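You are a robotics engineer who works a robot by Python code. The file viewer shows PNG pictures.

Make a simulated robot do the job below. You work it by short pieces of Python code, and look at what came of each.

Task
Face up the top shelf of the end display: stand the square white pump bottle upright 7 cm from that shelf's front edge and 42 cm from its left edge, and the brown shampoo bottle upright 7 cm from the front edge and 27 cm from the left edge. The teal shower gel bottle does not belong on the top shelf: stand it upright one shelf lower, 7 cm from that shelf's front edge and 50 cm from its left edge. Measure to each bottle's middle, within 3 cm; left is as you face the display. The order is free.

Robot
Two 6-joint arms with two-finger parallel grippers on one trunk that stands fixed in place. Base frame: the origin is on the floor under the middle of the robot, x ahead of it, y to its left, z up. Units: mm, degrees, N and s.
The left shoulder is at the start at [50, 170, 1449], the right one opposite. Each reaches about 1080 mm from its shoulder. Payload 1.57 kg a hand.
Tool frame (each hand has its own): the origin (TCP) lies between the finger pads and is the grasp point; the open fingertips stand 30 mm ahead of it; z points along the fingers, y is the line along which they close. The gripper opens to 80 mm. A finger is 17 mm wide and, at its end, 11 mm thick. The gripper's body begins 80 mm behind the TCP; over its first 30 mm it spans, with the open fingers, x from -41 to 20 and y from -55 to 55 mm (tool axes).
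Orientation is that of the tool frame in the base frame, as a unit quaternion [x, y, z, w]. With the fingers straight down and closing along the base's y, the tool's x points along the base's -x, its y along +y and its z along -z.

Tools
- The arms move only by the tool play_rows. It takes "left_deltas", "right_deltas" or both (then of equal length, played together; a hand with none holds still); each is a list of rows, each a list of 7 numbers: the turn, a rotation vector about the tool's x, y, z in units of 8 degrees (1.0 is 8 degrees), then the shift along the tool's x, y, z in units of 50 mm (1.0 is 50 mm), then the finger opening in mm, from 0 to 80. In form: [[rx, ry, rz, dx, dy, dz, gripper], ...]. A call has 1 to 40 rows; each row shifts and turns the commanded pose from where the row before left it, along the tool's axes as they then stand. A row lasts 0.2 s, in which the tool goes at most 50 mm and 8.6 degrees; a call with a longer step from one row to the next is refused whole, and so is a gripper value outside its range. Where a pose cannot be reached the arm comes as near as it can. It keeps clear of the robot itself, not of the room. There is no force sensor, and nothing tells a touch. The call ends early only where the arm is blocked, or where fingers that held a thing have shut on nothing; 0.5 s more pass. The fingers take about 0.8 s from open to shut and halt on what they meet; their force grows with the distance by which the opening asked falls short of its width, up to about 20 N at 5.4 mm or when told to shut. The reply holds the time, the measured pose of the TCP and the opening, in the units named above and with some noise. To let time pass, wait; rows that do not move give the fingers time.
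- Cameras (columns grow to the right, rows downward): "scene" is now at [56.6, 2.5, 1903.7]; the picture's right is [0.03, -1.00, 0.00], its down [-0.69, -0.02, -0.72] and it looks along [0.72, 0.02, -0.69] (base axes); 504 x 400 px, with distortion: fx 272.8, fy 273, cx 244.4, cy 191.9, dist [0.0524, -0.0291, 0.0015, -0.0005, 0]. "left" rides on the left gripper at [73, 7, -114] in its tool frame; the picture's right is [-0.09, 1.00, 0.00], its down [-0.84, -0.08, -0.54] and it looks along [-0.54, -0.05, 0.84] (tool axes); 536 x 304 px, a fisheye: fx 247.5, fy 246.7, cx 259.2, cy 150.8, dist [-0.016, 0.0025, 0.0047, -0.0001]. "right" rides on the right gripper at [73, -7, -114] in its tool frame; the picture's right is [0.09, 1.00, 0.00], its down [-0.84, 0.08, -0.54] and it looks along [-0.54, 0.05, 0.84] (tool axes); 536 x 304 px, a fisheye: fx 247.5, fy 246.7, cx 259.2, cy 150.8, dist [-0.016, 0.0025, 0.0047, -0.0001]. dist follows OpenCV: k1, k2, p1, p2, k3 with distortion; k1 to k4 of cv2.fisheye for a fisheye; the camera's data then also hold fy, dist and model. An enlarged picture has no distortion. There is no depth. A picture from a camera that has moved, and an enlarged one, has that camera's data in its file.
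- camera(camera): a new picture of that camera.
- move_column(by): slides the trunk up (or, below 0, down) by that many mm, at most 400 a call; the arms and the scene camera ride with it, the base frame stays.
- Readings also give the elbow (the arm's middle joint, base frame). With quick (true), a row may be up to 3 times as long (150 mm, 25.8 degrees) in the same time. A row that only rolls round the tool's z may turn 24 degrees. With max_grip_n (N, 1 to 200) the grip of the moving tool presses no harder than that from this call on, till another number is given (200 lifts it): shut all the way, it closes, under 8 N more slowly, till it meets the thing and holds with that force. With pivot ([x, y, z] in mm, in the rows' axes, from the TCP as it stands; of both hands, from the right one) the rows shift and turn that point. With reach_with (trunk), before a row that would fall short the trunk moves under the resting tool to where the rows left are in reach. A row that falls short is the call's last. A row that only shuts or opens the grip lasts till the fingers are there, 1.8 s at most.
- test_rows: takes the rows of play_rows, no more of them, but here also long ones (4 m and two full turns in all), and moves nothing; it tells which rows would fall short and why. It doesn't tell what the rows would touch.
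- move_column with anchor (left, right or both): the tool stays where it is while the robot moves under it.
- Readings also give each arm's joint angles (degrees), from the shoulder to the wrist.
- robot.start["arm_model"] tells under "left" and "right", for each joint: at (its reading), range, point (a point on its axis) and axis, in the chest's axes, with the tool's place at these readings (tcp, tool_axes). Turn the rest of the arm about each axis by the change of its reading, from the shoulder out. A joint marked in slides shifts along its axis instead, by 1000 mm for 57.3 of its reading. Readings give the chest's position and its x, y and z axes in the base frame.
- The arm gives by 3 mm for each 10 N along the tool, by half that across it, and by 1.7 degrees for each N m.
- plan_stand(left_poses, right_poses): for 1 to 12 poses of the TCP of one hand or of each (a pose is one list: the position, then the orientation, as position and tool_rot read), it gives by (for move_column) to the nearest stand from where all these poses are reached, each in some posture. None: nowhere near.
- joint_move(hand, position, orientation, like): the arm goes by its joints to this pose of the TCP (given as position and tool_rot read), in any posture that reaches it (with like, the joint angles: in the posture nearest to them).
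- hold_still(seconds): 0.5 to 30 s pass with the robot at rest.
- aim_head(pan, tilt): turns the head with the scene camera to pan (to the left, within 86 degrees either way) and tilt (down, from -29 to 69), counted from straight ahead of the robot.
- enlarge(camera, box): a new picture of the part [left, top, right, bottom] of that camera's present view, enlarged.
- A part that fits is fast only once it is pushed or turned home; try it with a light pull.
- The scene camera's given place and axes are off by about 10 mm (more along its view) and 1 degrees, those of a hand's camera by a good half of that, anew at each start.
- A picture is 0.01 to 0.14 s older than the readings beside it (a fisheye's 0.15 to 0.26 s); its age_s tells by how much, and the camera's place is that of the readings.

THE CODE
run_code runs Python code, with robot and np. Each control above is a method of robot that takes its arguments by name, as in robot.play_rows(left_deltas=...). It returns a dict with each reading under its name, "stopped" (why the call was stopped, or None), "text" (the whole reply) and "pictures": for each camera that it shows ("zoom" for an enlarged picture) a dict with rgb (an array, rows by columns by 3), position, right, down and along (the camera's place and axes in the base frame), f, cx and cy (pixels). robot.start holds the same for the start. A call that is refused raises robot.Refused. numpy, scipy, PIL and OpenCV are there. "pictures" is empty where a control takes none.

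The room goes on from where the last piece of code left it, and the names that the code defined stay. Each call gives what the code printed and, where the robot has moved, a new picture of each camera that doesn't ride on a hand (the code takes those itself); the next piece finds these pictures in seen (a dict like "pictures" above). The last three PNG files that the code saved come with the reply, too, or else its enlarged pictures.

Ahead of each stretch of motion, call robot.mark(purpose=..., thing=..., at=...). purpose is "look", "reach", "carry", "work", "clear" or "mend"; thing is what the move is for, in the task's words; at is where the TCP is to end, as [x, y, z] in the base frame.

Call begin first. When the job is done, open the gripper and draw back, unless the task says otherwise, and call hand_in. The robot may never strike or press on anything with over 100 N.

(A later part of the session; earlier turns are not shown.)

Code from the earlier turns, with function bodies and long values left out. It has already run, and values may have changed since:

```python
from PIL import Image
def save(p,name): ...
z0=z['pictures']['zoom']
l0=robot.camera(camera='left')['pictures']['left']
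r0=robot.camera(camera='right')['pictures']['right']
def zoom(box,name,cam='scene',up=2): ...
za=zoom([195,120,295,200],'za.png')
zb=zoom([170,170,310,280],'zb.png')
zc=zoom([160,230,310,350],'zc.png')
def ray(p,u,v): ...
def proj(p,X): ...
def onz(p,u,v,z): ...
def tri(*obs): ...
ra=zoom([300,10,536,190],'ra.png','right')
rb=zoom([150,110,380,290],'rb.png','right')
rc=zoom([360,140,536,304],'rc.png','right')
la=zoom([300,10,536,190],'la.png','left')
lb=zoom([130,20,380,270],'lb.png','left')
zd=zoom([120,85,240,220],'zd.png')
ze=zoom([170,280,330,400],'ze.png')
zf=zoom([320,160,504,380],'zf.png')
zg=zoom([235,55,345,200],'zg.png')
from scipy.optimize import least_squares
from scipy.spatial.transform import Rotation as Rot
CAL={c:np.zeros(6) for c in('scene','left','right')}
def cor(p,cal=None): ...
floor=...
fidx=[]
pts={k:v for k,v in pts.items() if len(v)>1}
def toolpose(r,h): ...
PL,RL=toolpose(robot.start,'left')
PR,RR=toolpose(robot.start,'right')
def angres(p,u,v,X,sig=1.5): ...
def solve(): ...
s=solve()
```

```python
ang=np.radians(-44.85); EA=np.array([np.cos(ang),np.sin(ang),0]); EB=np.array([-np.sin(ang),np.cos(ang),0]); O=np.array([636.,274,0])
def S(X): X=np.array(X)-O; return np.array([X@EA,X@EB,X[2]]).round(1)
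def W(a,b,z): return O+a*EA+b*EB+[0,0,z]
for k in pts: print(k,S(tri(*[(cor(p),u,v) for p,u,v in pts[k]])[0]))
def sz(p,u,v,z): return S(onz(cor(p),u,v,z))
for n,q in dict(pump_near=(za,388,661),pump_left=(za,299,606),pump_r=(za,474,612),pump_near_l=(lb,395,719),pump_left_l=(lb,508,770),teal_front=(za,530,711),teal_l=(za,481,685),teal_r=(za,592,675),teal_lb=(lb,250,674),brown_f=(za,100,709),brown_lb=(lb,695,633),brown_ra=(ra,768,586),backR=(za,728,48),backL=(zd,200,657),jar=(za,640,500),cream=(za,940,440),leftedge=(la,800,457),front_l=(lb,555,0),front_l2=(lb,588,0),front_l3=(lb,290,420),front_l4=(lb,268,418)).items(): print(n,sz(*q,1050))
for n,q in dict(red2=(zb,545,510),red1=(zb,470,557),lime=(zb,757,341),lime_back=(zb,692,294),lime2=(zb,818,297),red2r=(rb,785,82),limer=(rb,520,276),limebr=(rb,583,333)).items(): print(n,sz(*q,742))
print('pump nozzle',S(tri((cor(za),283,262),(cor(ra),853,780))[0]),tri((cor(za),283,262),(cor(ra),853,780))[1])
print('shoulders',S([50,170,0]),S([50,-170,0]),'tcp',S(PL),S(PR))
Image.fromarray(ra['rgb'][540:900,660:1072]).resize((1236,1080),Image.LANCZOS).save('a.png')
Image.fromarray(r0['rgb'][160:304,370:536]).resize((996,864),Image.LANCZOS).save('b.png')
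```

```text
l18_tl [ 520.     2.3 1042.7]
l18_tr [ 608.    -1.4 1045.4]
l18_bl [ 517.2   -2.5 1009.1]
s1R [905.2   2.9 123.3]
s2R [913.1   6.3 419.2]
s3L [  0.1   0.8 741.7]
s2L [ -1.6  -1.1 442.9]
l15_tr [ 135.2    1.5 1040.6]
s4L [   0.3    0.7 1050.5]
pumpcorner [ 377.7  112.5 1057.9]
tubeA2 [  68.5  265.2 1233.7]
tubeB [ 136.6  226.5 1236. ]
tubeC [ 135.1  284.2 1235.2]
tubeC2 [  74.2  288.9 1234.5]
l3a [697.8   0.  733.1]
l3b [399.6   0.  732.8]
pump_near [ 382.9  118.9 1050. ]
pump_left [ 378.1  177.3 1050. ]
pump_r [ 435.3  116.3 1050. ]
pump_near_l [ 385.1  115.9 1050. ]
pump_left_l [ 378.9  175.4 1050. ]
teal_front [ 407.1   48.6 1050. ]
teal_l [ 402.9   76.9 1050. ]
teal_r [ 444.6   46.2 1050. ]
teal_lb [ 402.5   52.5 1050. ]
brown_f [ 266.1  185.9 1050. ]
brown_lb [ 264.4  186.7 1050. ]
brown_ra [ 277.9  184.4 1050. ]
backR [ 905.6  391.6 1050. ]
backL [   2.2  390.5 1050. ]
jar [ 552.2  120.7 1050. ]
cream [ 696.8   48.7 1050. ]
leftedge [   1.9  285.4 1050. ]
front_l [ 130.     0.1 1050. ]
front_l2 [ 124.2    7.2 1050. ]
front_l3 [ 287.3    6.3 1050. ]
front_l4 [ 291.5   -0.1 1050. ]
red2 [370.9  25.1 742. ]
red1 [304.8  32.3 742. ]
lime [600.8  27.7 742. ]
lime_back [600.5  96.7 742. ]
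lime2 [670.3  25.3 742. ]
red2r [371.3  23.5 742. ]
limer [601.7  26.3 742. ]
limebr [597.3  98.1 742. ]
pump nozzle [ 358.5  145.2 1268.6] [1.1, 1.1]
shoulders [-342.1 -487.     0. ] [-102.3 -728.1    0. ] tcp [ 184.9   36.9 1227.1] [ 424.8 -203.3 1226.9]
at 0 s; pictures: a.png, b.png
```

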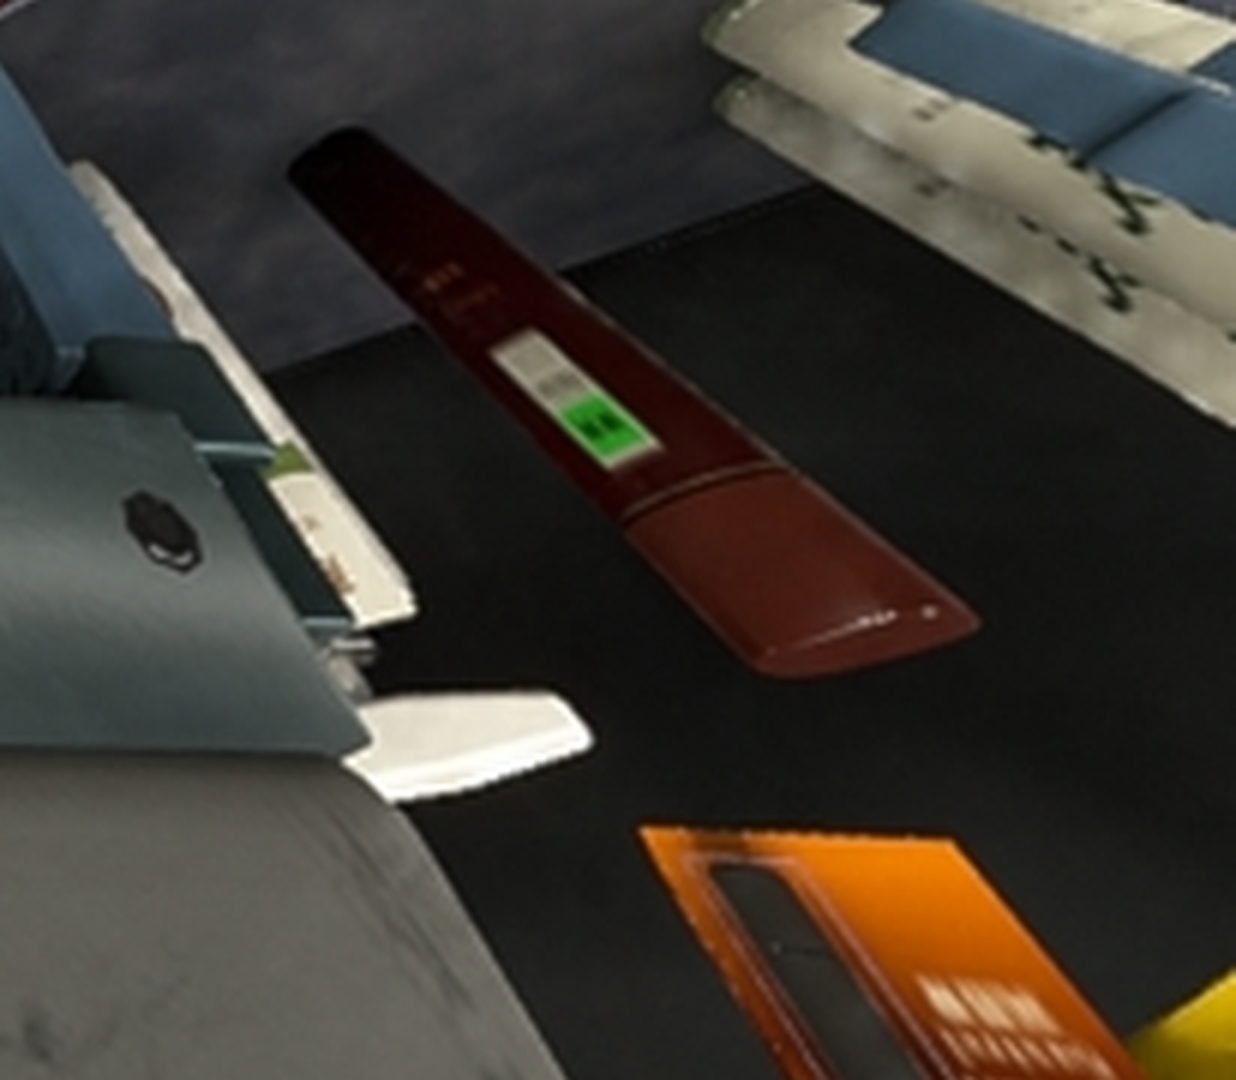

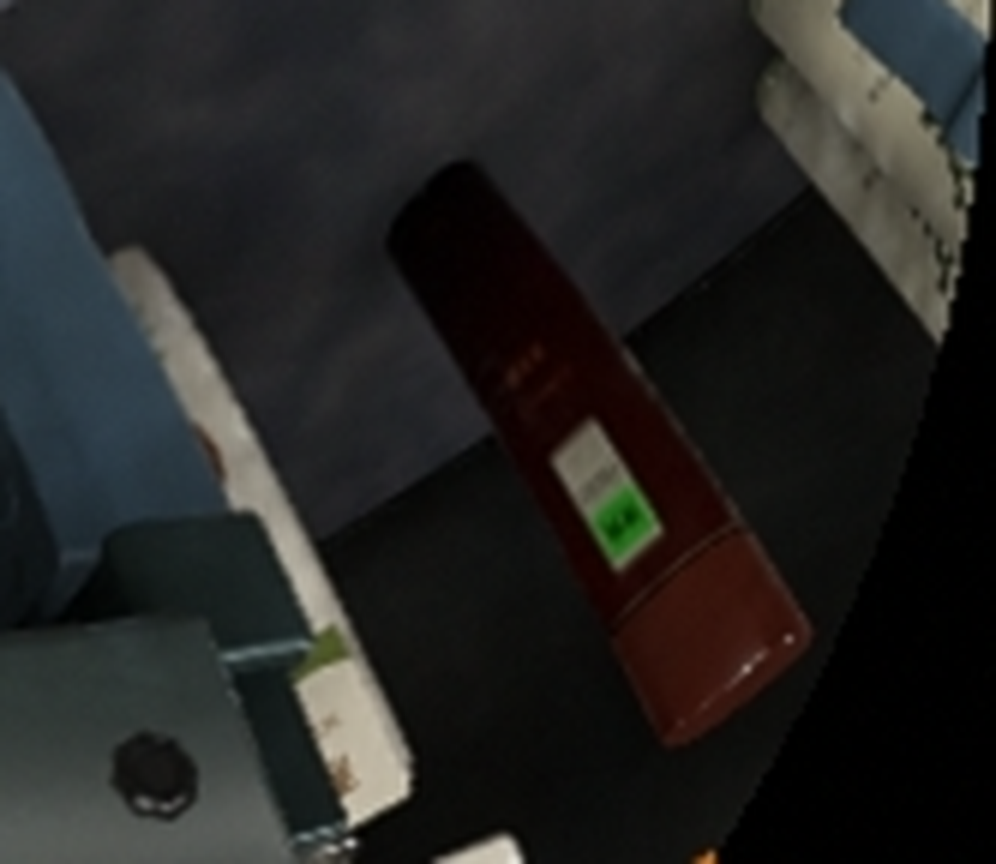

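```python
def st(*obs):
    X,e=tri(*[(cor(p),u,v) for p,u,v in obs]); return S(X),e
print('amber BR',st((za,230,207),(ra,874,816)))
def onb(p,u,v,b):
    o,d=ray(cor(p),u,v); t=(b-(o-O)@EB)/(d@EB); return S(o+t*d)
print('teal top',onb(za,538,292,65),'pump top',onb(za,378,205,148),'pump shoulder',onb(za,378,348,115),'brown top',onb(ra,952,760,195),onb(ra,893,700,190))
print('hook',onb(zd,185,173,385),[onb(zd,345,415,b) for b in(60,100,140)])
for kw in [dict(right_deltas=[[0,0,0,0,0,.4,80]]*8),dict(right_deltas=[[0,0,0,0,0,.4,80]]*8,left_deltas=[[0,0,0,0,0,.4,80]]*8),dict(left_deltas=[[0,0,0,1,0,0,80]]*8),dict(right_deltas=[[0,-1,0,0,0,0,80]]*11,pivot=[0,0,-220])]:
    try: print(robot.test_rows(**kw)['text'])
    except Exception as e: print('ERR',e)
    print('--')
```

```text
amber BR (array([ 359.7,  177.4, 1283.1]), [2.0, 2.0])
teal top [ 427.2   65.  1261.9] pump top [ 413.7  148.  1271.1] pump shoulder [ 382.4  115.  1230.4] brown top [ 281.1  195.  1257.7] [ 278.1  190.  1211.6]
hook [ 105.   385.  1412.7] [array([  36.8,   60. , 1429.5]), array([  52.1,  100. , 1400.9]), array([  67.4,  140. , 1372.3])]
right hand would fall short: row 1, 2, 3, 4, 5, 6, 7, 8 (row 1: the arm can't take that pose from this posture; short by 20.0 mm and 0.0 degrees; no clear posture reaches the last pose from here; with reach_with the robot looks for a place from which the rows are in reach)
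--
left hand would fall short: row 1, 2, 3, 4, 5, 6, 7, 8 (row 1: the arm can't take that pose from this posture; short by 20.0 mm and 0.0 degrees; no clear posture reaches the last pose from here; with reach_with the robot looks for a place from which the rows are in reach)
right hand would fall short: row 1, 2, 3, 4, 5, 6, 7, 8 (row 1: the arm can't take that pose from this posture; short by 20.0 mm and 0.0 degrees; no clear posture reaches the last pose from here; with reach_with the robot looks for a place from which the rows are in reach)
--
left hand would fall short: row 7, 8 (row 7: joint 2, 3 at its end (1 is at the shoulder); short by 16.0 mm and 0.0 degrees; no clear posture reaches the last pose from here; with reach_with the robot looks for a place from which the rows are in reach)
--
every row is in reach
--
at 0 s; pictures: scene
```

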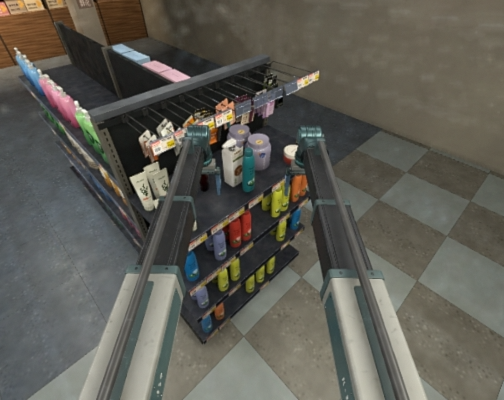

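```python
for n,q in dict(t1a=(lb,917,374),t1a2=(la,641,479),t1b=(la,766,303),t2a=(la,772,300),t2b=(la,1072,90),t3=(la,846,395)).items():
    X=onz(cor(q[0]),q[1],q[2],1235); print(n,X.round(),S(X))
AM=robot.start['arm_model']
def fk(h,q,r):
    m=AM[h]; R=np.eye(3);t=np.zeros(3)
    for i in range(7):
        d=q[i]-m['at'][i]; ax=np.array(m['axis'][i]); pt=np.array(m['point'][i])
        if not ax.any(): continue
        ax=ax/np.linalg.norm(ax)
        if m['slides'][i]: Ri=np.eye(3);ti=ax*d*1000/57.3
        else: Ri=Rot.from_rotvec(ax*np.radians(d)).as_matrix();ti=pt-Ri@pt
        t=R@ti+t;R=R@Ri
    C=np.array(r['chest axes']).T
    Rt=Rot.from_matrix(C@R@np.array(m['tool_axes']).T).as_matrix()
    return np.array(r['chest position'])+C@(R@np.array(m['tcp'])+t),Rt
def rows_from(P0,R0,poses,grip):
    rows=[];P,R=P0,R0
    g=np.broadcast_to(grip,len(poses))
    for (P1,R1),gg in zip(poses,g):
        rows.append([*(np.degrees(Rot.from_matrix(R.T@R1).as_rotvec())/8),*(R.T@(P1-P)/50),float(gg)]);P,R=P1,R1
    return [[float(v) for v in r] for r in rows]
def ease(n,k=3):
    w=np.array([min(1,(i+.7)/k,(n-i-.3)/k) for i in range(n)]); return np.cumsum(w)/w.sum()
def Rh(yaw=0):
    z=Rot.from_euler('z',yaw,degrees=True).apply(EB);x=np.array([0,0,1.]);return np.stack([x,np.cross(z,x),z],1)
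r=robot.start
q0=np.array(AM['right']['at'])
def ik(h,P,R,r,qi):
    def mk(x): return np.array([x[0],0,x[1],x[1],x[2],x[3],x[4]])
    def f(x):
        p,Rr=fk(h,mk(x),r); return np.r_[(p-P)[:2],np.degrees(Rot.from_matrix(Rr.T@R).as_rotvec())*5]
    return mk(least_squares(f,qi).x)
q1=ik('right',W(427,-55,1447),Rh(),r,[0,9,90,-45,-90]); print(q1,S(fk('right',q1,r)[0]))
n=22;ts=ease(n)
posesR=[fk('right',q0+(q1-q0)*t,r) for t in ts]
rowsR=rows_from(*fk('right',q0,r),posesR,80)
def bez(ps,t):
    ps=[np.array(p,float) for p in ps]
    while len(ps)>1: ps=[a*(1-t)+b*t for a,b in zip(ps,ps[1:])]
    return ps[0]
posesL=[(bez([PL,PL+[-25,-60,0],[680,115,PL[2]],[490,140,PL[2]+.5]],t),RL) for t in ts]
rowsL=rows_from(PL,RL,posesL,80)
for (a,_),(b,_),rw in zip(posesL,posesR,rowsR): print(a.round(),b.round(),S(b),round(np.linalg.norm(rw[:3])*8,1))
print(robot.test_rows(left_deltas=rowsL,right_deltas=rowsR)['text'])
```

```text
t1a [ 771.  222. 1235.] [ 132.6   58.7 1235. ]
t1a2 [ 771.  222. 1235.] [ 132.4   58.5 1235. ]
t1b [ 719.  252. 1235.] [  74.4   42.9 1235. ]
t2a [ 718.  253. 1235.] [  72.9   43.6 1235. ]
t2b [ 689.  306. 1235.] [  14.8   59.6 1235. ]
t3 [ 747.  290. 1235.] [  67.1   89.6 1235. ]
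[  4.303   0.      8.485   8.485  90.006 -49.453  89.994] [ 427.   -55.  1448.3]
[ 792.  168. 1227.] [ 793. -166. 1228.] [ 422.1 -201.2 1228.2] 1.6
[ 790.  163. 1227.] [ 797. -158. 1229.] [ 418.4 -192.9 1228.7] 4.0
[ 785.  155. 1227.] [ 802. -145. 1231.] [ 412.8 -179.8 1230.7] 6.5
[ 779.  148. 1227.] [ 808. -130. 1234.] [ 406.9 -165.4 1234.5] 7.3
[ 772.  142. 1227.] [ 814. -116. 1240.] [ 401.4 -151.4 1239.9] 7.4
[ 763.  137. 1227.] [ 820. -103. 1247.] [ 396.4 -137.8 1246.9] 7.5
[ 754.  133. 1227.] [ 826.  -91. 1255.] [ 392.2 -124.8 1255.5] 7.6
[ 743.  129. 1227.] [ 832.  -80. 1265.] [ 388.6 -112.5 1265.4] 7.7
[ 731.  126. 1227.] [ 838.  -70. 1277.] [ 385.9 -101.  1276.6] 7.8
[ 718.  124. 1227.] [ 844.  -61. 1289.] [ 384.1  -90.6 1289. ] 7.9
[ 703.  123. 1227.] [ 851.  -54. 1302.] [ 383.3  -81.1 1302.3] 8.0
[ 688.  122. 1227.] [ 856.  -48. 1316.] [ 383.4  -72.8 1316.5] 8.1
[ 671.  122. 1227.] [ 862.  -44. 1331.] [ 384.6  -65.7 1331.3] 8.2
[ 652.  123. 1227.] [ 868.  -41. 1347.] [ 386.8  -59.9 1346.6] 8.2
[ 632.  124. 1227.] [ 873.  -40. 1362.] [ 390.1  -55.4 1362.3] 8.3
[ 611.  126. 1227.] [ 879.  -41. 1378.] [ 394.4  -52.2 1378. ] 8.4
[ 588.  128. 1227.] [ 884.  -44. 1394.] [ 399.6  -50.4 1393.7] 8.5
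[ 564.  131. 1227.] [ 889.  -48. 1409.] [ 405.9  -49.9 1409.1] 8.5
[ 538.  134. 1227.] [ 893.  -53. 1424.] [ 413.   -50.7 1424.1] 8.6
[ 513.  137. 1228.] [ 897.  -60. 1437.] [ 420.1  -52.5 1437.2] 7.8
[ 497.  139. 1228.] [ 899.  -64. 1445.] [ 425.   -54.2 1445.1] 4.9
[ 490.  140. 1228.] [ 900.  -66. 1448.] [ 427.   -55.  1448.3] 2.0
every row is in reach
at 0 s; pictures: scene
```

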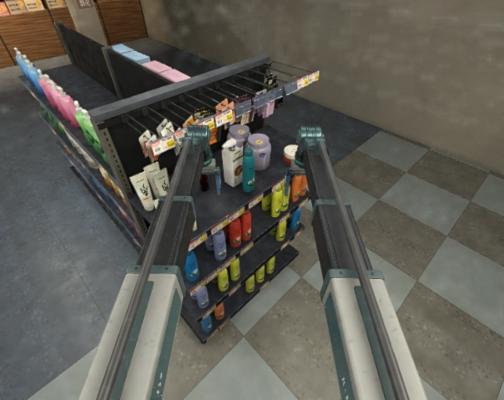

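```python
n=24;ts=ease(n)
rowsR=rows_from(*fk('right',q0,r),[fk('right',q0+(q1-q0)*t,r) for t in ts],80)
rowsL=rows_from(PL,RL,[(bez([PL,PL+[-10,-65,0],[680,115,PL[2]],[490,140,PL[2]+.5]],t),RL) for t in ts],80)
robot.mark(purpose='reach',thing='teal shower gel bottle',at=W(427,65,1155).tolist())
r=robot.play_rows(left_deltas=rowsL,right_deltas=rowsR); print(r['text'])
print(S(r['right_position']),S(r['left_position']))
def hcam(name='h.png',h='right'):
    p=robot.camera(camera=h)['pictures'][h];p['cam']=h
    Image.fromarray(p['rgb']).resize((1072,608),Image.LANCZOS).save(name);return p
def zm(box,name,cam='scene'):
    q=zoom(box,name,cam);q['cam']=cam;return q
h1=hcam('h1.png')
z1=zm([170,115,290,230],'z1.png')
```

```text
t: 6.0
left_position: [488.8, 139.9, 1227.6]
left_tool_rot: [0.0, 1.0, 0.001, 0.0]
left_opening: 79.9
left_joint angles: [-3.9, 0.0, 0.3, 1.8, -0.1, -89.9, 3.9]
left_elbow: [386.0, 144.6, 1447.4]
right_position: [900.4, -66.7, 1446.4]
right_tool_rot: [0.653, 0.272, 0.653, -0.272]
right_opening: 80.0
right_joint angles: [4.3, 0.0, 7.5, 9.4, 90.0, -49.4, 89.9]
right_elbow: [644.3, -214.6, 1447.1]
left joints allow a turn about the tool's z of: [170.0, -160.0]
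right joints allow a turn about the tool's z of: [80.0, -260.0]
trunk travel left (down, up): [-954.0, 16.0]
chest position: [1.3, 1.1, 1448.1]
chest axes: [[1.0, 0.0, -0.0013], [0.0, 1.0, 0.0001], [0.0013, -0.0001, 1.0]]
head pan, tilt: [1.5, 43.8]
[ 427.7  -55.1 1446.4] [  -9.8 -198.9 1227.6]
z1.png (1008, 792) 1883.0 602.7 529.1
at 6 s; pictures: scene, h1.png, z1.png
```

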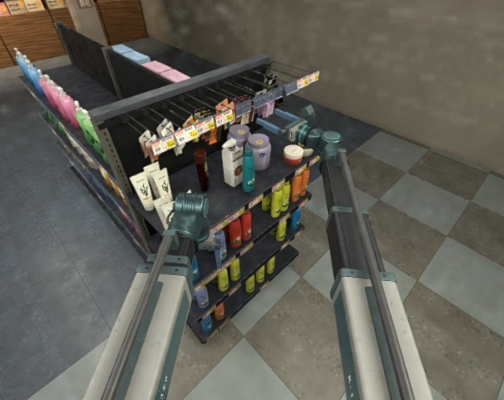

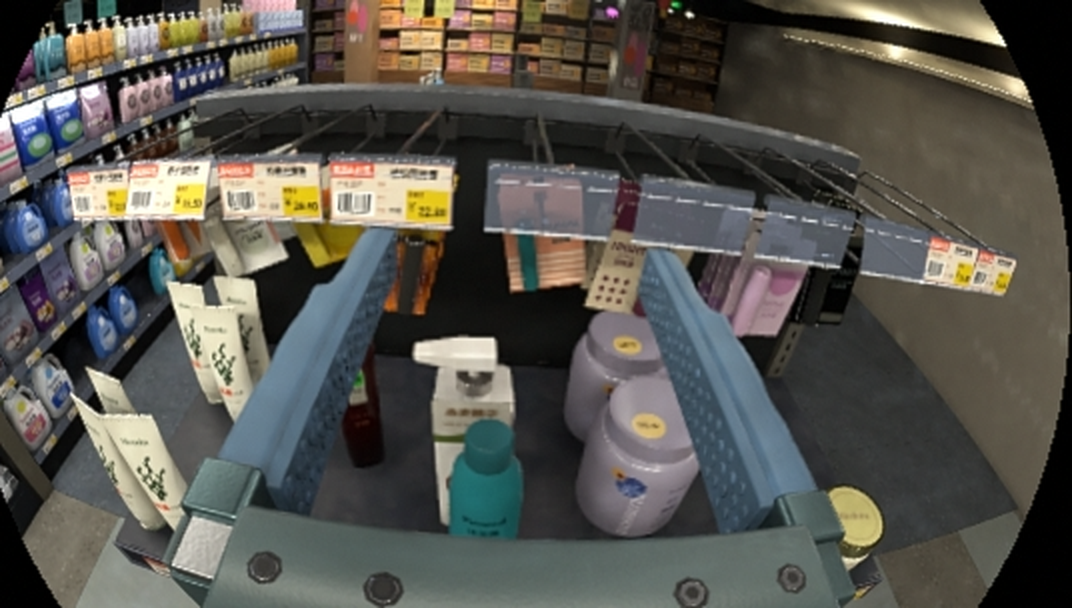

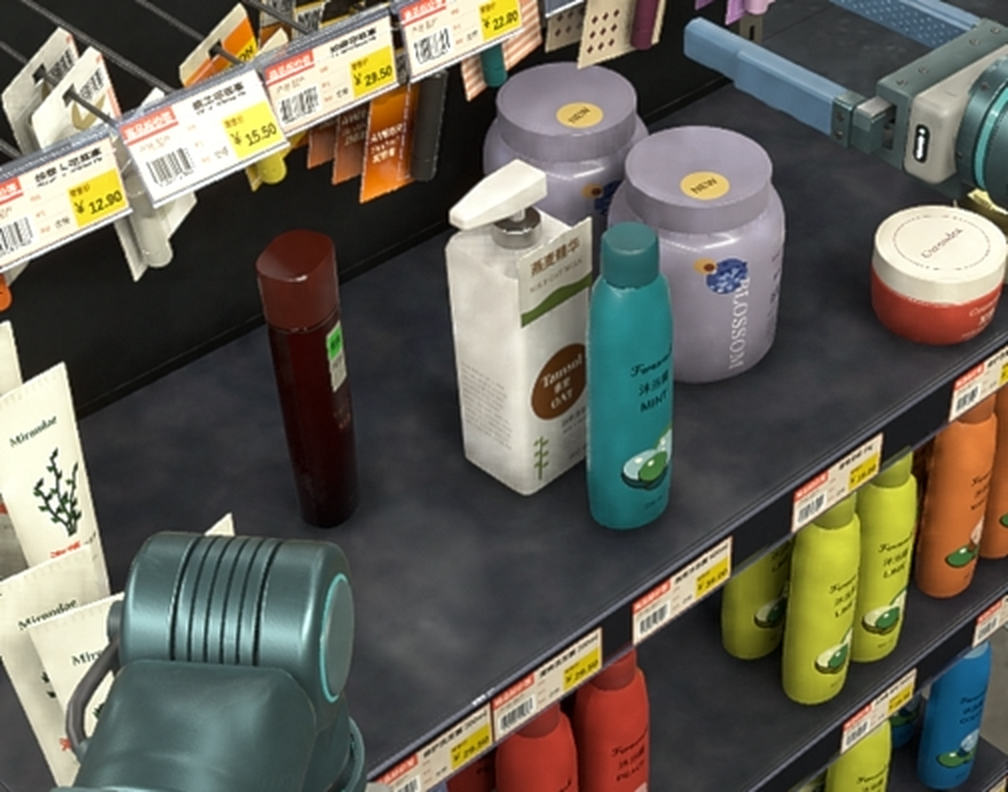

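```python
h1z=zm([165,140,315,275],'h1z.png','right')
def hp(p,u,v): return (p,(u+.5)/2-.5,(v+.5)/2-.5)
print('teal cap',st((z1,630,239),hp(h1,489,434)))
print('label',st((z1,523,30),hp(h1,451,228)))
print('jar sticker',st((z1,705,186),hp(h1,648,426)))
```

```text
h1z.png (1072, 1072) 1538.0 683.5 119.9
teal cap (array([ 421.2,   60.8, 1268. ]), [2.0, 2.0])
label (array([ 388.7,  109.5, 1394.7]), [0.7, 0.7])
jar sticker (array([ 566.1,  138.2, 1202.1]), [1.7, 1.7])
at 6 s; pictures: h1z.png
```

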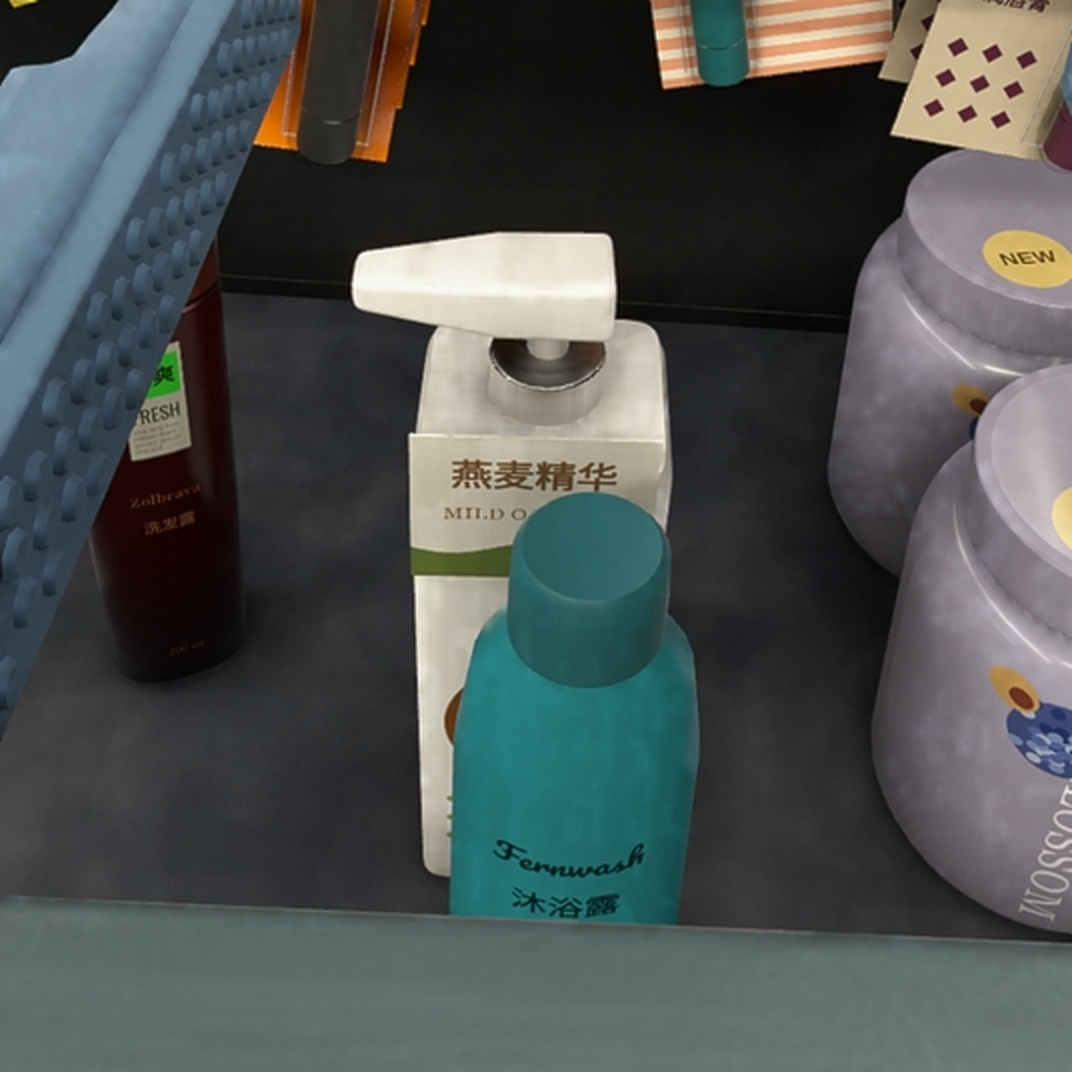

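```python
robot.mark(purpose='reach',thing='teal shower gel bottle',at=W(422,62,1160).tolist())
r=robot.move_column(by=-287); print(r['text']); print(S(r['right_position']))
h2=hcam('h2.png')
h2z=zm([130,5,360,285],'h2z.png','right')
z2=zm([170,50,320,190],'z2.png')
```

```text
t: 9.6
left_position: [488.5, 140.7, 941.0]
left_tool_rot: [0.0, 1.0, 0.001, 0.0]
left_opening: 79.9
left_joint angles: [-3.9, 0.0, 0.3, 1.8, -0.1, -89.9, 3.9]
left_elbow: [386.1, 148.4, 1161.6]
right_position: [901.1, -67.0, 1160.8]
right_tool_rot: [0.653, 0.271, 0.653, -0.271]
right_opening: 80.0
right_joint angles: [4.3, 0.0, 7.5, 9.4, 90.1, -49.5, 89.8]
right_elbow: [645.4, -214.7, 1161.5]
trunk travel left (down, up): [-667.0, 303.0]
chest position: [1.6, -0.4, 1161.3]
chest axes: [[1.0, 0.0, -0.0013], [0.0, 1.0, 0.0001], [0.0013, -0.0001, 1.0]]
head pan, tilt: [1.5, 43.8]
[ 428.4  -54.8 1160.8]
h2z.png (1072, 1072) 739.8 600.5 565.3
z2.png (1008, 792) 1557.8 500.7 802.3
at 10 s; pictures: scene, h2.png, h2z.png, z2.png
```

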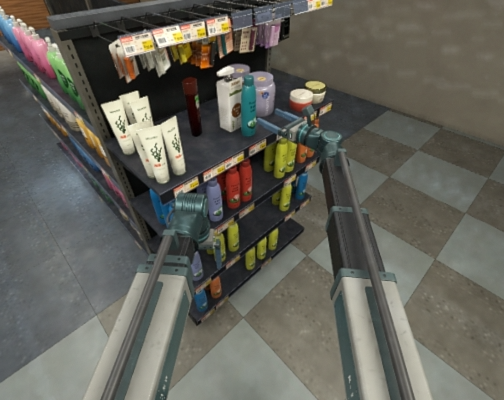

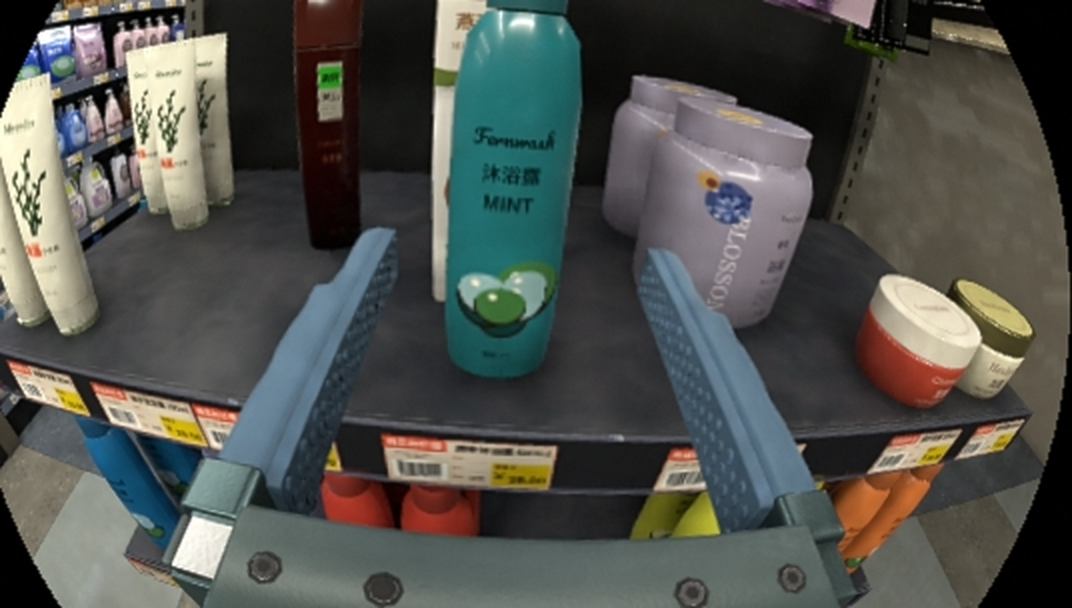

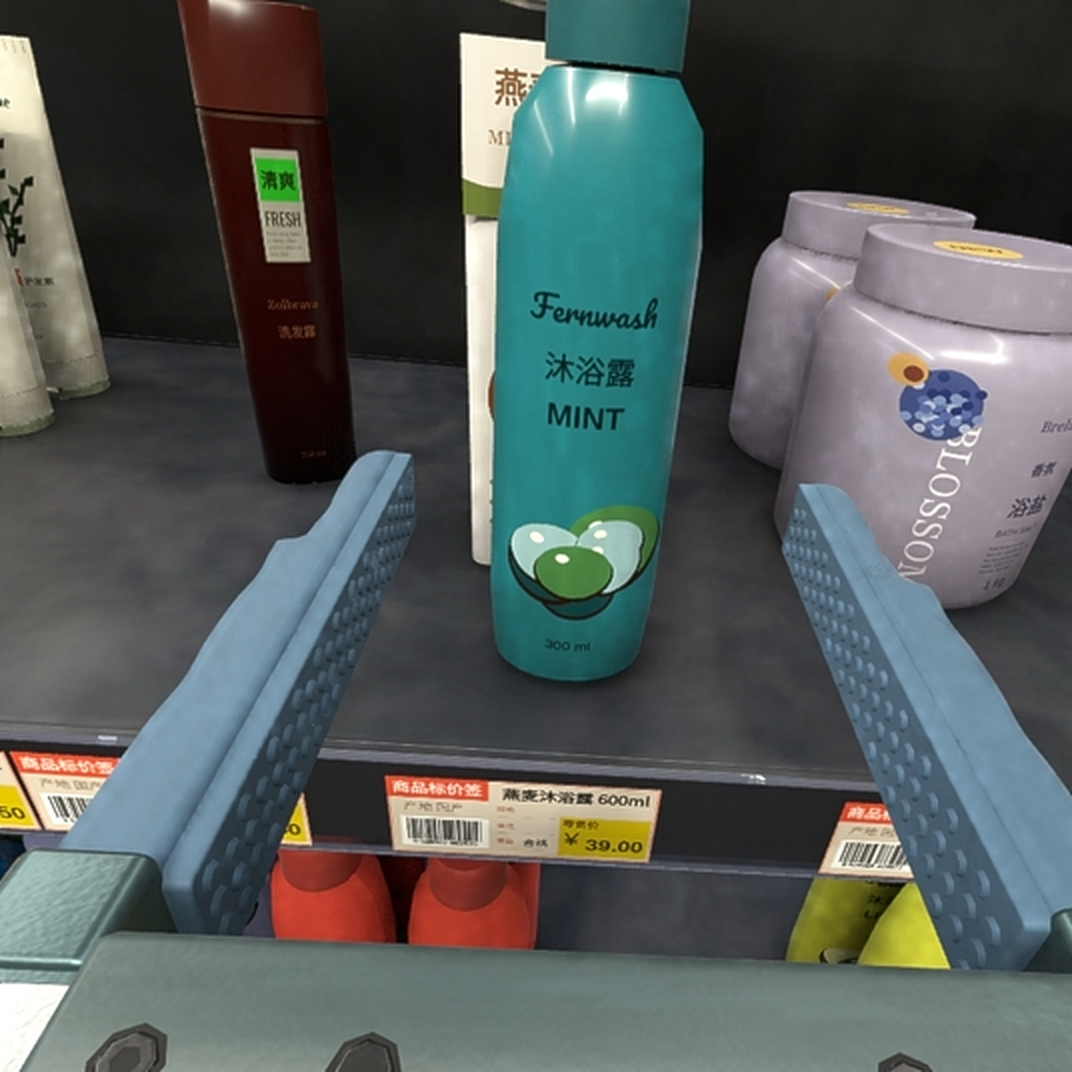

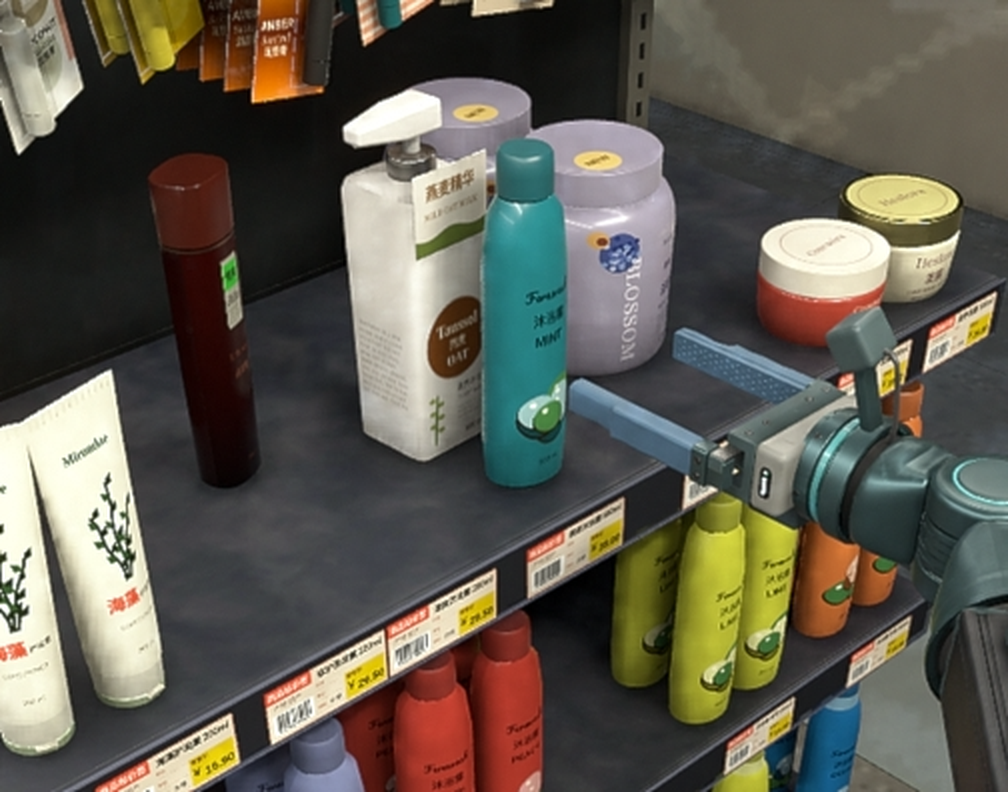

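```python
pts.update({
'card_tl':[(h1z,409,434),(h2z,460,33),(z2,412,178),(za,377,322)],
'card_tr':[(h1z,664,441),(z2,486,149),(za,482,263),(z1,592,218)],
'card_bl':[(h1z,412,575),(h2z,463,214),(z2,416,259),(za,383,421)],
'sticker':[(z1,705,186),(z2,598,160),(h2z,978,249),(za,645,217)],
'sticker2':[(h1z,1027,258),(z2,475,113),(h2z,878,208),(za,465,115)],
'l39_tl':[(h2z,386,775),(z2,527,548),(zb,567,234)],
'l39_tr':[(h2z,661,790),(z2,624,496),(zb,670,167)],
'l39_br':[(h2z,648,863),(z2,622,545),(zb,668,211)],
'l39_bl':[(h2z,393,849),(z2,528,598),(zb,568,280)],
'fresh_tr':[(h2z,298,151),(h1z,177,342),(z2,235,250)],
'fresh_bl':[(h2z,267,262),(h1z,132,461),(z2,229,329)],
'tealcap':[(h1z,592,545),(z2,525,149),(za,538,292)],
'amberBR':[(h1z,386,161),(z2,323,93),(ra,874,816)],
})
pts['l18_tl'].append((h2z,845,802));pts['l18_bl'].append((h2z,819,871))
s=solve()
for k in pts: print(k,*st(*pts[k]))
for z in (1046,1050,1054):
    print(z,'pump corner',sz(z2,424,461,z),sz(za,388,661,z),sz(lb,395,719,z),sz(h2z,476,563,z),sz(h1z,428,874,z))
    print('  teal front',sz(h2z,567,682,z),'edge',sz(h2z,560,758,z),sz(h2z,560,770,z))
print('teal sides',onb(h2z,496,350,62),onb(h2z,683,360,62))
```

```text
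{'scene': array([ 0.428, -0.352,  0.199, -4.751, -0.062,  4.088]), 'left': array([-0.315,  0.201,  0.378,  6.446,  4.52 , 10.498]), 'right': array([ 0.308, -0.047,  0.525, -0.229, -2.507,  2.736])} [714.105  43.216 -45.007 599.61    7.811  30.774] rms 0.5308482349699029 1.8787127265585848
l18_tl [1008.6  -89.3 1038.2] [1.8, 0.3, 0.1, 1.6]
l18_tr [1073.8 -155.  1038.4] [0.3, 0.0, 0.3]
l18_bl [1003.2  -90.8 1005.8] [0.4, 0.2, 0.2, 0.3]
s1R [1278.9 -362.2  122.3] [0.6, 0.6]
s2R [1286.7 -365.3  418.8] [0.3, 0.3]
s3L [636.7 278.5 741. ] [0.9, 0.9]
s2L [633.5 277.  441. ] [1.4, 1.4]
l15_tr [ 732.5  183.2 1040.2] [0.3, 0.3]
s4L [ 637.5  273.7 1053.7] [0.3, 0.3]
pumpcorner [ 976.5   89.4 1063.9] [0.5, 0.5]
tubeA2 [ 875.   418.9 1231.3] [0.6, 0.6]
tubeB [ 898.1  343.7 1231.9] [0.2, 0.2]
tubeC [ 937.5  385.5 1231.9] [0.4, 0.4]
tubeC2 [ 896.   431.8 1231.8] [0.1, 0.1]
l3a [1132.5 -217.8  729.4] [0.4, 0.4]
l3b [919.6  -5.6 730.7] [0.0, 0.0]
card_tl [ 982.3   89.  1247.6] [0.5, 0.9, 0.4, 0.5]
card_tr [1028.9   46.4 1247.4] [1.2, 0.8, 0.8, 1.2]
card_bl [ 982.1   88.6 1197.1] [0.7, 1.0, 1.1, 1.0]
sticker [1142.   -26.5 1196.5] [0.6, 1.3, 0.5, 0.5]
sticker2 [1232.1   62.2 1196.5] [0.7, 0.5, 0.4, 1.0]
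l39_tl [ 895.5   16.9 1043.9] [1.7, 0.9, 0.8]
l39_tr [ 959.2  -46.5 1043.6] [0.7, 1.0, 0.7]
l39_br [ 959.2  -46.7 1005. ] [0.4, 0.8, 0.8]
l39_bl [ 895.    16.7 1006.4] [0.4, 0.5, 0.2]
fresh_tr [ 978.8  199.7 1205. ] [0.4, 0.5, 0.3]
fresh_bl [ 962.3  206.3 1161.2] [0.9, 0.7, 0.3]
tealcap [ 981.2   21.9 1265.8] [0.7, 0.4, 1.0]
amberBR [1014.9  142.5 1286.6] [0.8, 0.8, 0.7]
l18_tl [ 520.4    5.2 1039.2] [1.8, 0.3, 0.1, 1.6]
l18_tr [ 612.7    4.3 1038.8] [0.3, 0.0, 0.3]
l18_bl [ 517.7    0.6 1005.7] [0.4, 0.2, 0.2, 0.3]
s1R [904.4   2.3 122.5] [0.6, 0.6]
s2R [912.3   5.6 418.9] [0.3, 0.3]
s3L [ -2.7   3.1 740.8] [0.9, 0.9]
s2L [ -4.1   1.3 441.5] [1.4, 1.4]
l15_tr [ 132.5    3.5 1040.2] [0.3, 0.3]
s4L [   0.9    0.8 1053.1] [0.3, 0.3]
pumpcorner [ 371.5  109.2 1063.7] [0.5, 0.5]
tubeA2 [  67.2  271.4 1231. ] [0.6, 0.6]
tubeB [ 136.7  234.3 1231.8] [0.2, 0.2]
tubeC [ 135.   291.7 1231.8] [0.4, 0.4]
tubeC2 [  73.   295.2 1231.8] [0.1, 0.1]
l3a [698.8   1.6 729.4] [0.4, 0.4]
l3b [398.2   1.8 730.7] [0.0, 0.0]
card_tl [ 376.1  112.5 1248. ] [0.5, 0.9, 0.4, 0.5]
card_tr [ 438.8  115.  1247.3] [1.2, 0.8, 0.8, 1.2]
card_bl [ 376.3  112.1 1197.7] [0.7, 1.0, 1.1, 1.0]
sticker [ 570.1  143.5 1196.9] [0.6, 1.3, 0.5, 0.5]
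sticker2 [ 571.8  269.8 1196.7] [0.7, 0.5, 0.4, 1.0]
l39_tl [ 365.4    1.5 1045. ] [1.7, 0.9, 0.8]
l39_tr [ 454.7    0.6 1044.5] [0.7, 1.0, 0.7]
l39_br [ 455.     0.4 1005.6] [0.4, 0.8, 0.8]
l39_bl [ 365.     0.5 1006.7] [0.4, 0.5, 0.2]
fresh_tr [ 295.6  188.6 1205.2] [0.4, 0.5, 0.3]
fresh_bl [ 279.3  181.6 1161.5] [0.9, 0.7, 0.3]
tealcap [ 422.4   64.3 1265.7] [0.7, 0.4, 1.0]
amberBR [ 361.2  173.5 1286.3] [0.8, 0.8, 0.7]
1046 pump corner [ 387.4  127.  1046. ] [ 383.5  123.7 1046. ] [ 387.8  116.6 1046. ] [ 376.8  127.1 1046. ] [ 379.   122.4 1046. ]
  teal front [ 422.3   48.  1046. ] edge [ 421.2    9.7 1046. ] [ 421.5    4.5 1046. ]
1050 pump corner [ 383.1  121.9 1050. ] [ 380.6  120.4 1050. ] [ 384.2  115.  1050. ] [ 377.7  120.9 1050. ] [ 379.3  120.  1050. ]
  teal front [ 422.2   43.5 1050. ] edge [ 421.2    6.  1050. ] [ 421.4    0.9 1050. ]
1054 pump corner [ 378.8  116.8 1054. ] [ 377.8  117.  1054. ] [ 380.7  113.4 1054. ] [ 378.6  114.7 1054. ] [ 379.6  117.6 1054. ]
  teal front [ 422.1   39.  1054. ] edge [ 421.1    2.3 1054. ] [ 421.4   -2.7 1054. ]
teal sides [ 392.9   62.  1166.3] [ 450.7   62.  1167.9]
at 10 s; pictures: none, as the robot has not moved
```

```python
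from scipy.spatial.transform import Slerp
def path(ctrl,yaw,n,grip,k=2.5,yawfrac=1):
    P,R=toolpose(r,'right')
    ps=[P]+[W(a,b,P[2]) for a,b in ctrl]
    tt=np.linspace(0,1,200);C=np.array([bez(ps,t) for t in tt]);L=np.r_[0,np.cumsum(np.linalg.norm(np.diff(C,axis=0),axis=1))];L/=L[-1]
    sl=Slerp([0,1],Rot.from_matrix([R,Rh(yaw)]))
    poses=[(bez(ps,np.interp(t,L,tt)),sl(min(1,t/yawfrac)).as_matrix()) for t in ease(n,k)]
    return rows_from(P,R,poses,grip)
def rep():
    P,R=toolpose(r,'right'); print('stopped',r['stopped'],'t',r['t'],'S',S(P),'open',r['right_opening'],'yaw',round(np.degrees(np.arctan2(-R[:,2]@EA,R[:,2]@EB)),1),'x',R[:,0],r['right_joint angles'])
rows=path([(422,-25),(422,0),(422,64)],0,7,80)+[[0,0,0,0,0,0,0]]
print(robot.test_rows(right_deltas=rows)['text'])
robot.mark(purpose='reach',thing='teal shower gel bottle',at=W(422,64,1160).tolist())
r=robot.play_rows(right_deltas=rows);rep()
h3=hcam('h3.png');z3=zm([170,50,320,190],'z3.png')
```

```text
every row is in reach
stopped None t 12.4 S [ 420.6   66.6 1160. ] open 54.4 yaw 0.0 x [0.004 0.    1.   ] [-2.7, 0.0, 9.8, 11.7, 89.9, -42.4, 90.1]
z3.png (1008, 792) 1557.8 500.7 802.3
at 12 s; pictures: scene, h3.png, z3.png
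```

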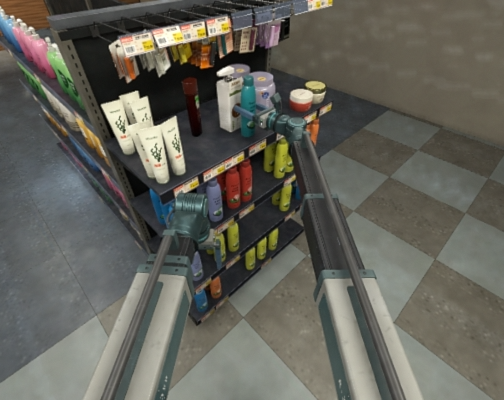

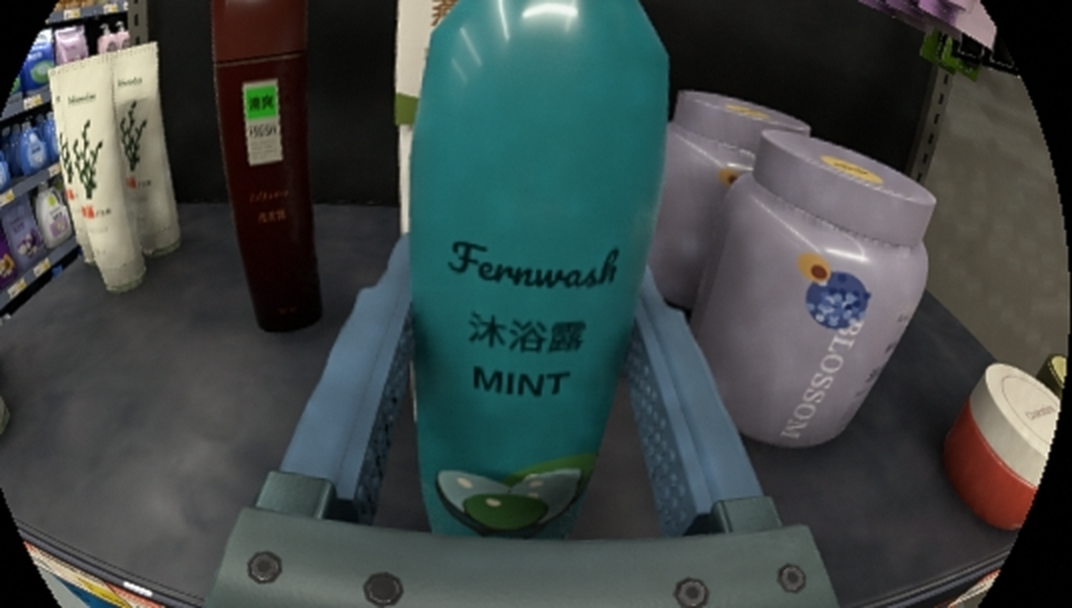

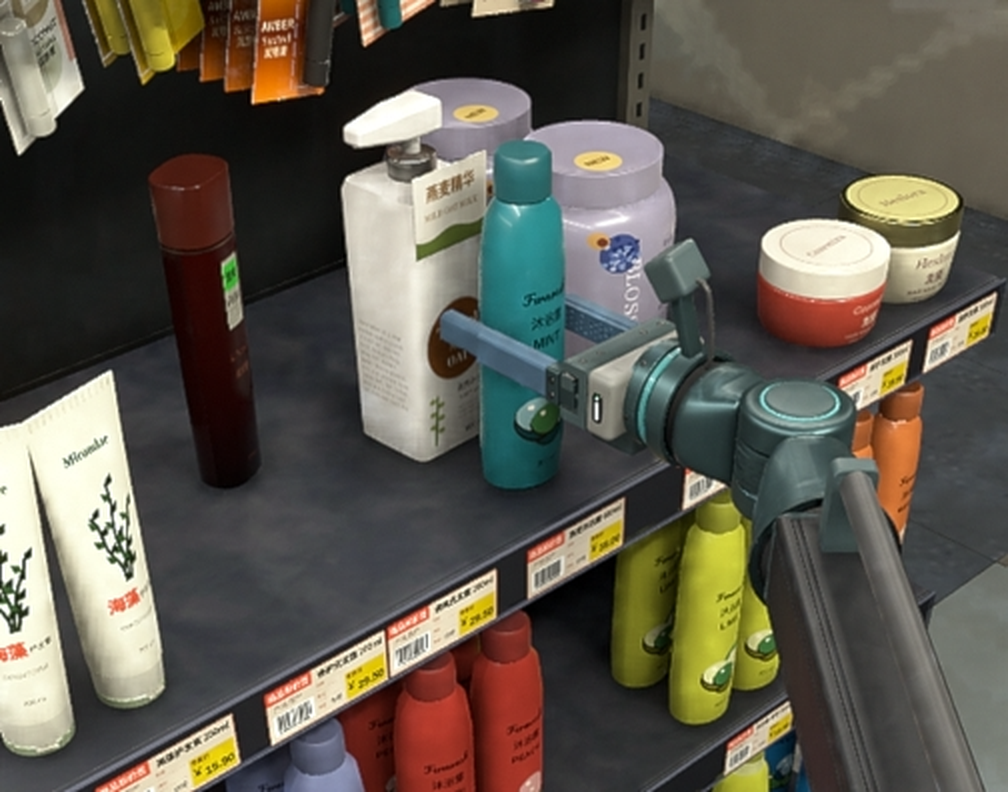

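```python
robot.mark(purpose='carry',thing='teal shower gel bottle',at=W(500,72,851).tolist())
r=robot.move_column(by=15);rep()
r=robot.play_rows(right_deltas=path([(430,-35),(499,-65)],0,7,0));rep()
assert r['stopped'] is None and r['right_opening']>48 and S(r['right_position'])[1]<-58
h4=hcam('h4.png')
r=robot.move_column(by=-303);rep()
h5=hcam('h5.png');z5=zm([150,40,340,220],'z5.png')
```

```text
stopped None t 13.3 S [ 420.3   65.5 1174.7] open 54.4 yaw 0.0 x [-0.001 -0.002  1.   ] [-2.8, 0.0, 9.8, 11.6, 90.3, -42.4, 89.8]
stopped None t 15.2 S [ 500.2  -66.3 1174.9] open 54.4 yaw 0.0 x [-0.001 -0.005  1.   ] [8.6, 0.0, 9.0, 10.8, 90.3, -53.8, 89.9]
stopped None t 19.2 S [498.9 -65.8 873.5] open 54.4 yaw 0.0 x [-0.001 -0.005  1.   ] [8.5, 0.0, 9.0, 10.8, 90.3, -53.7, 89.9]
z5.png (1008, 792) 1211.2 501.5 666.9
at 19 s; pictures: scene, h4.png, h5.png, z5.png
```

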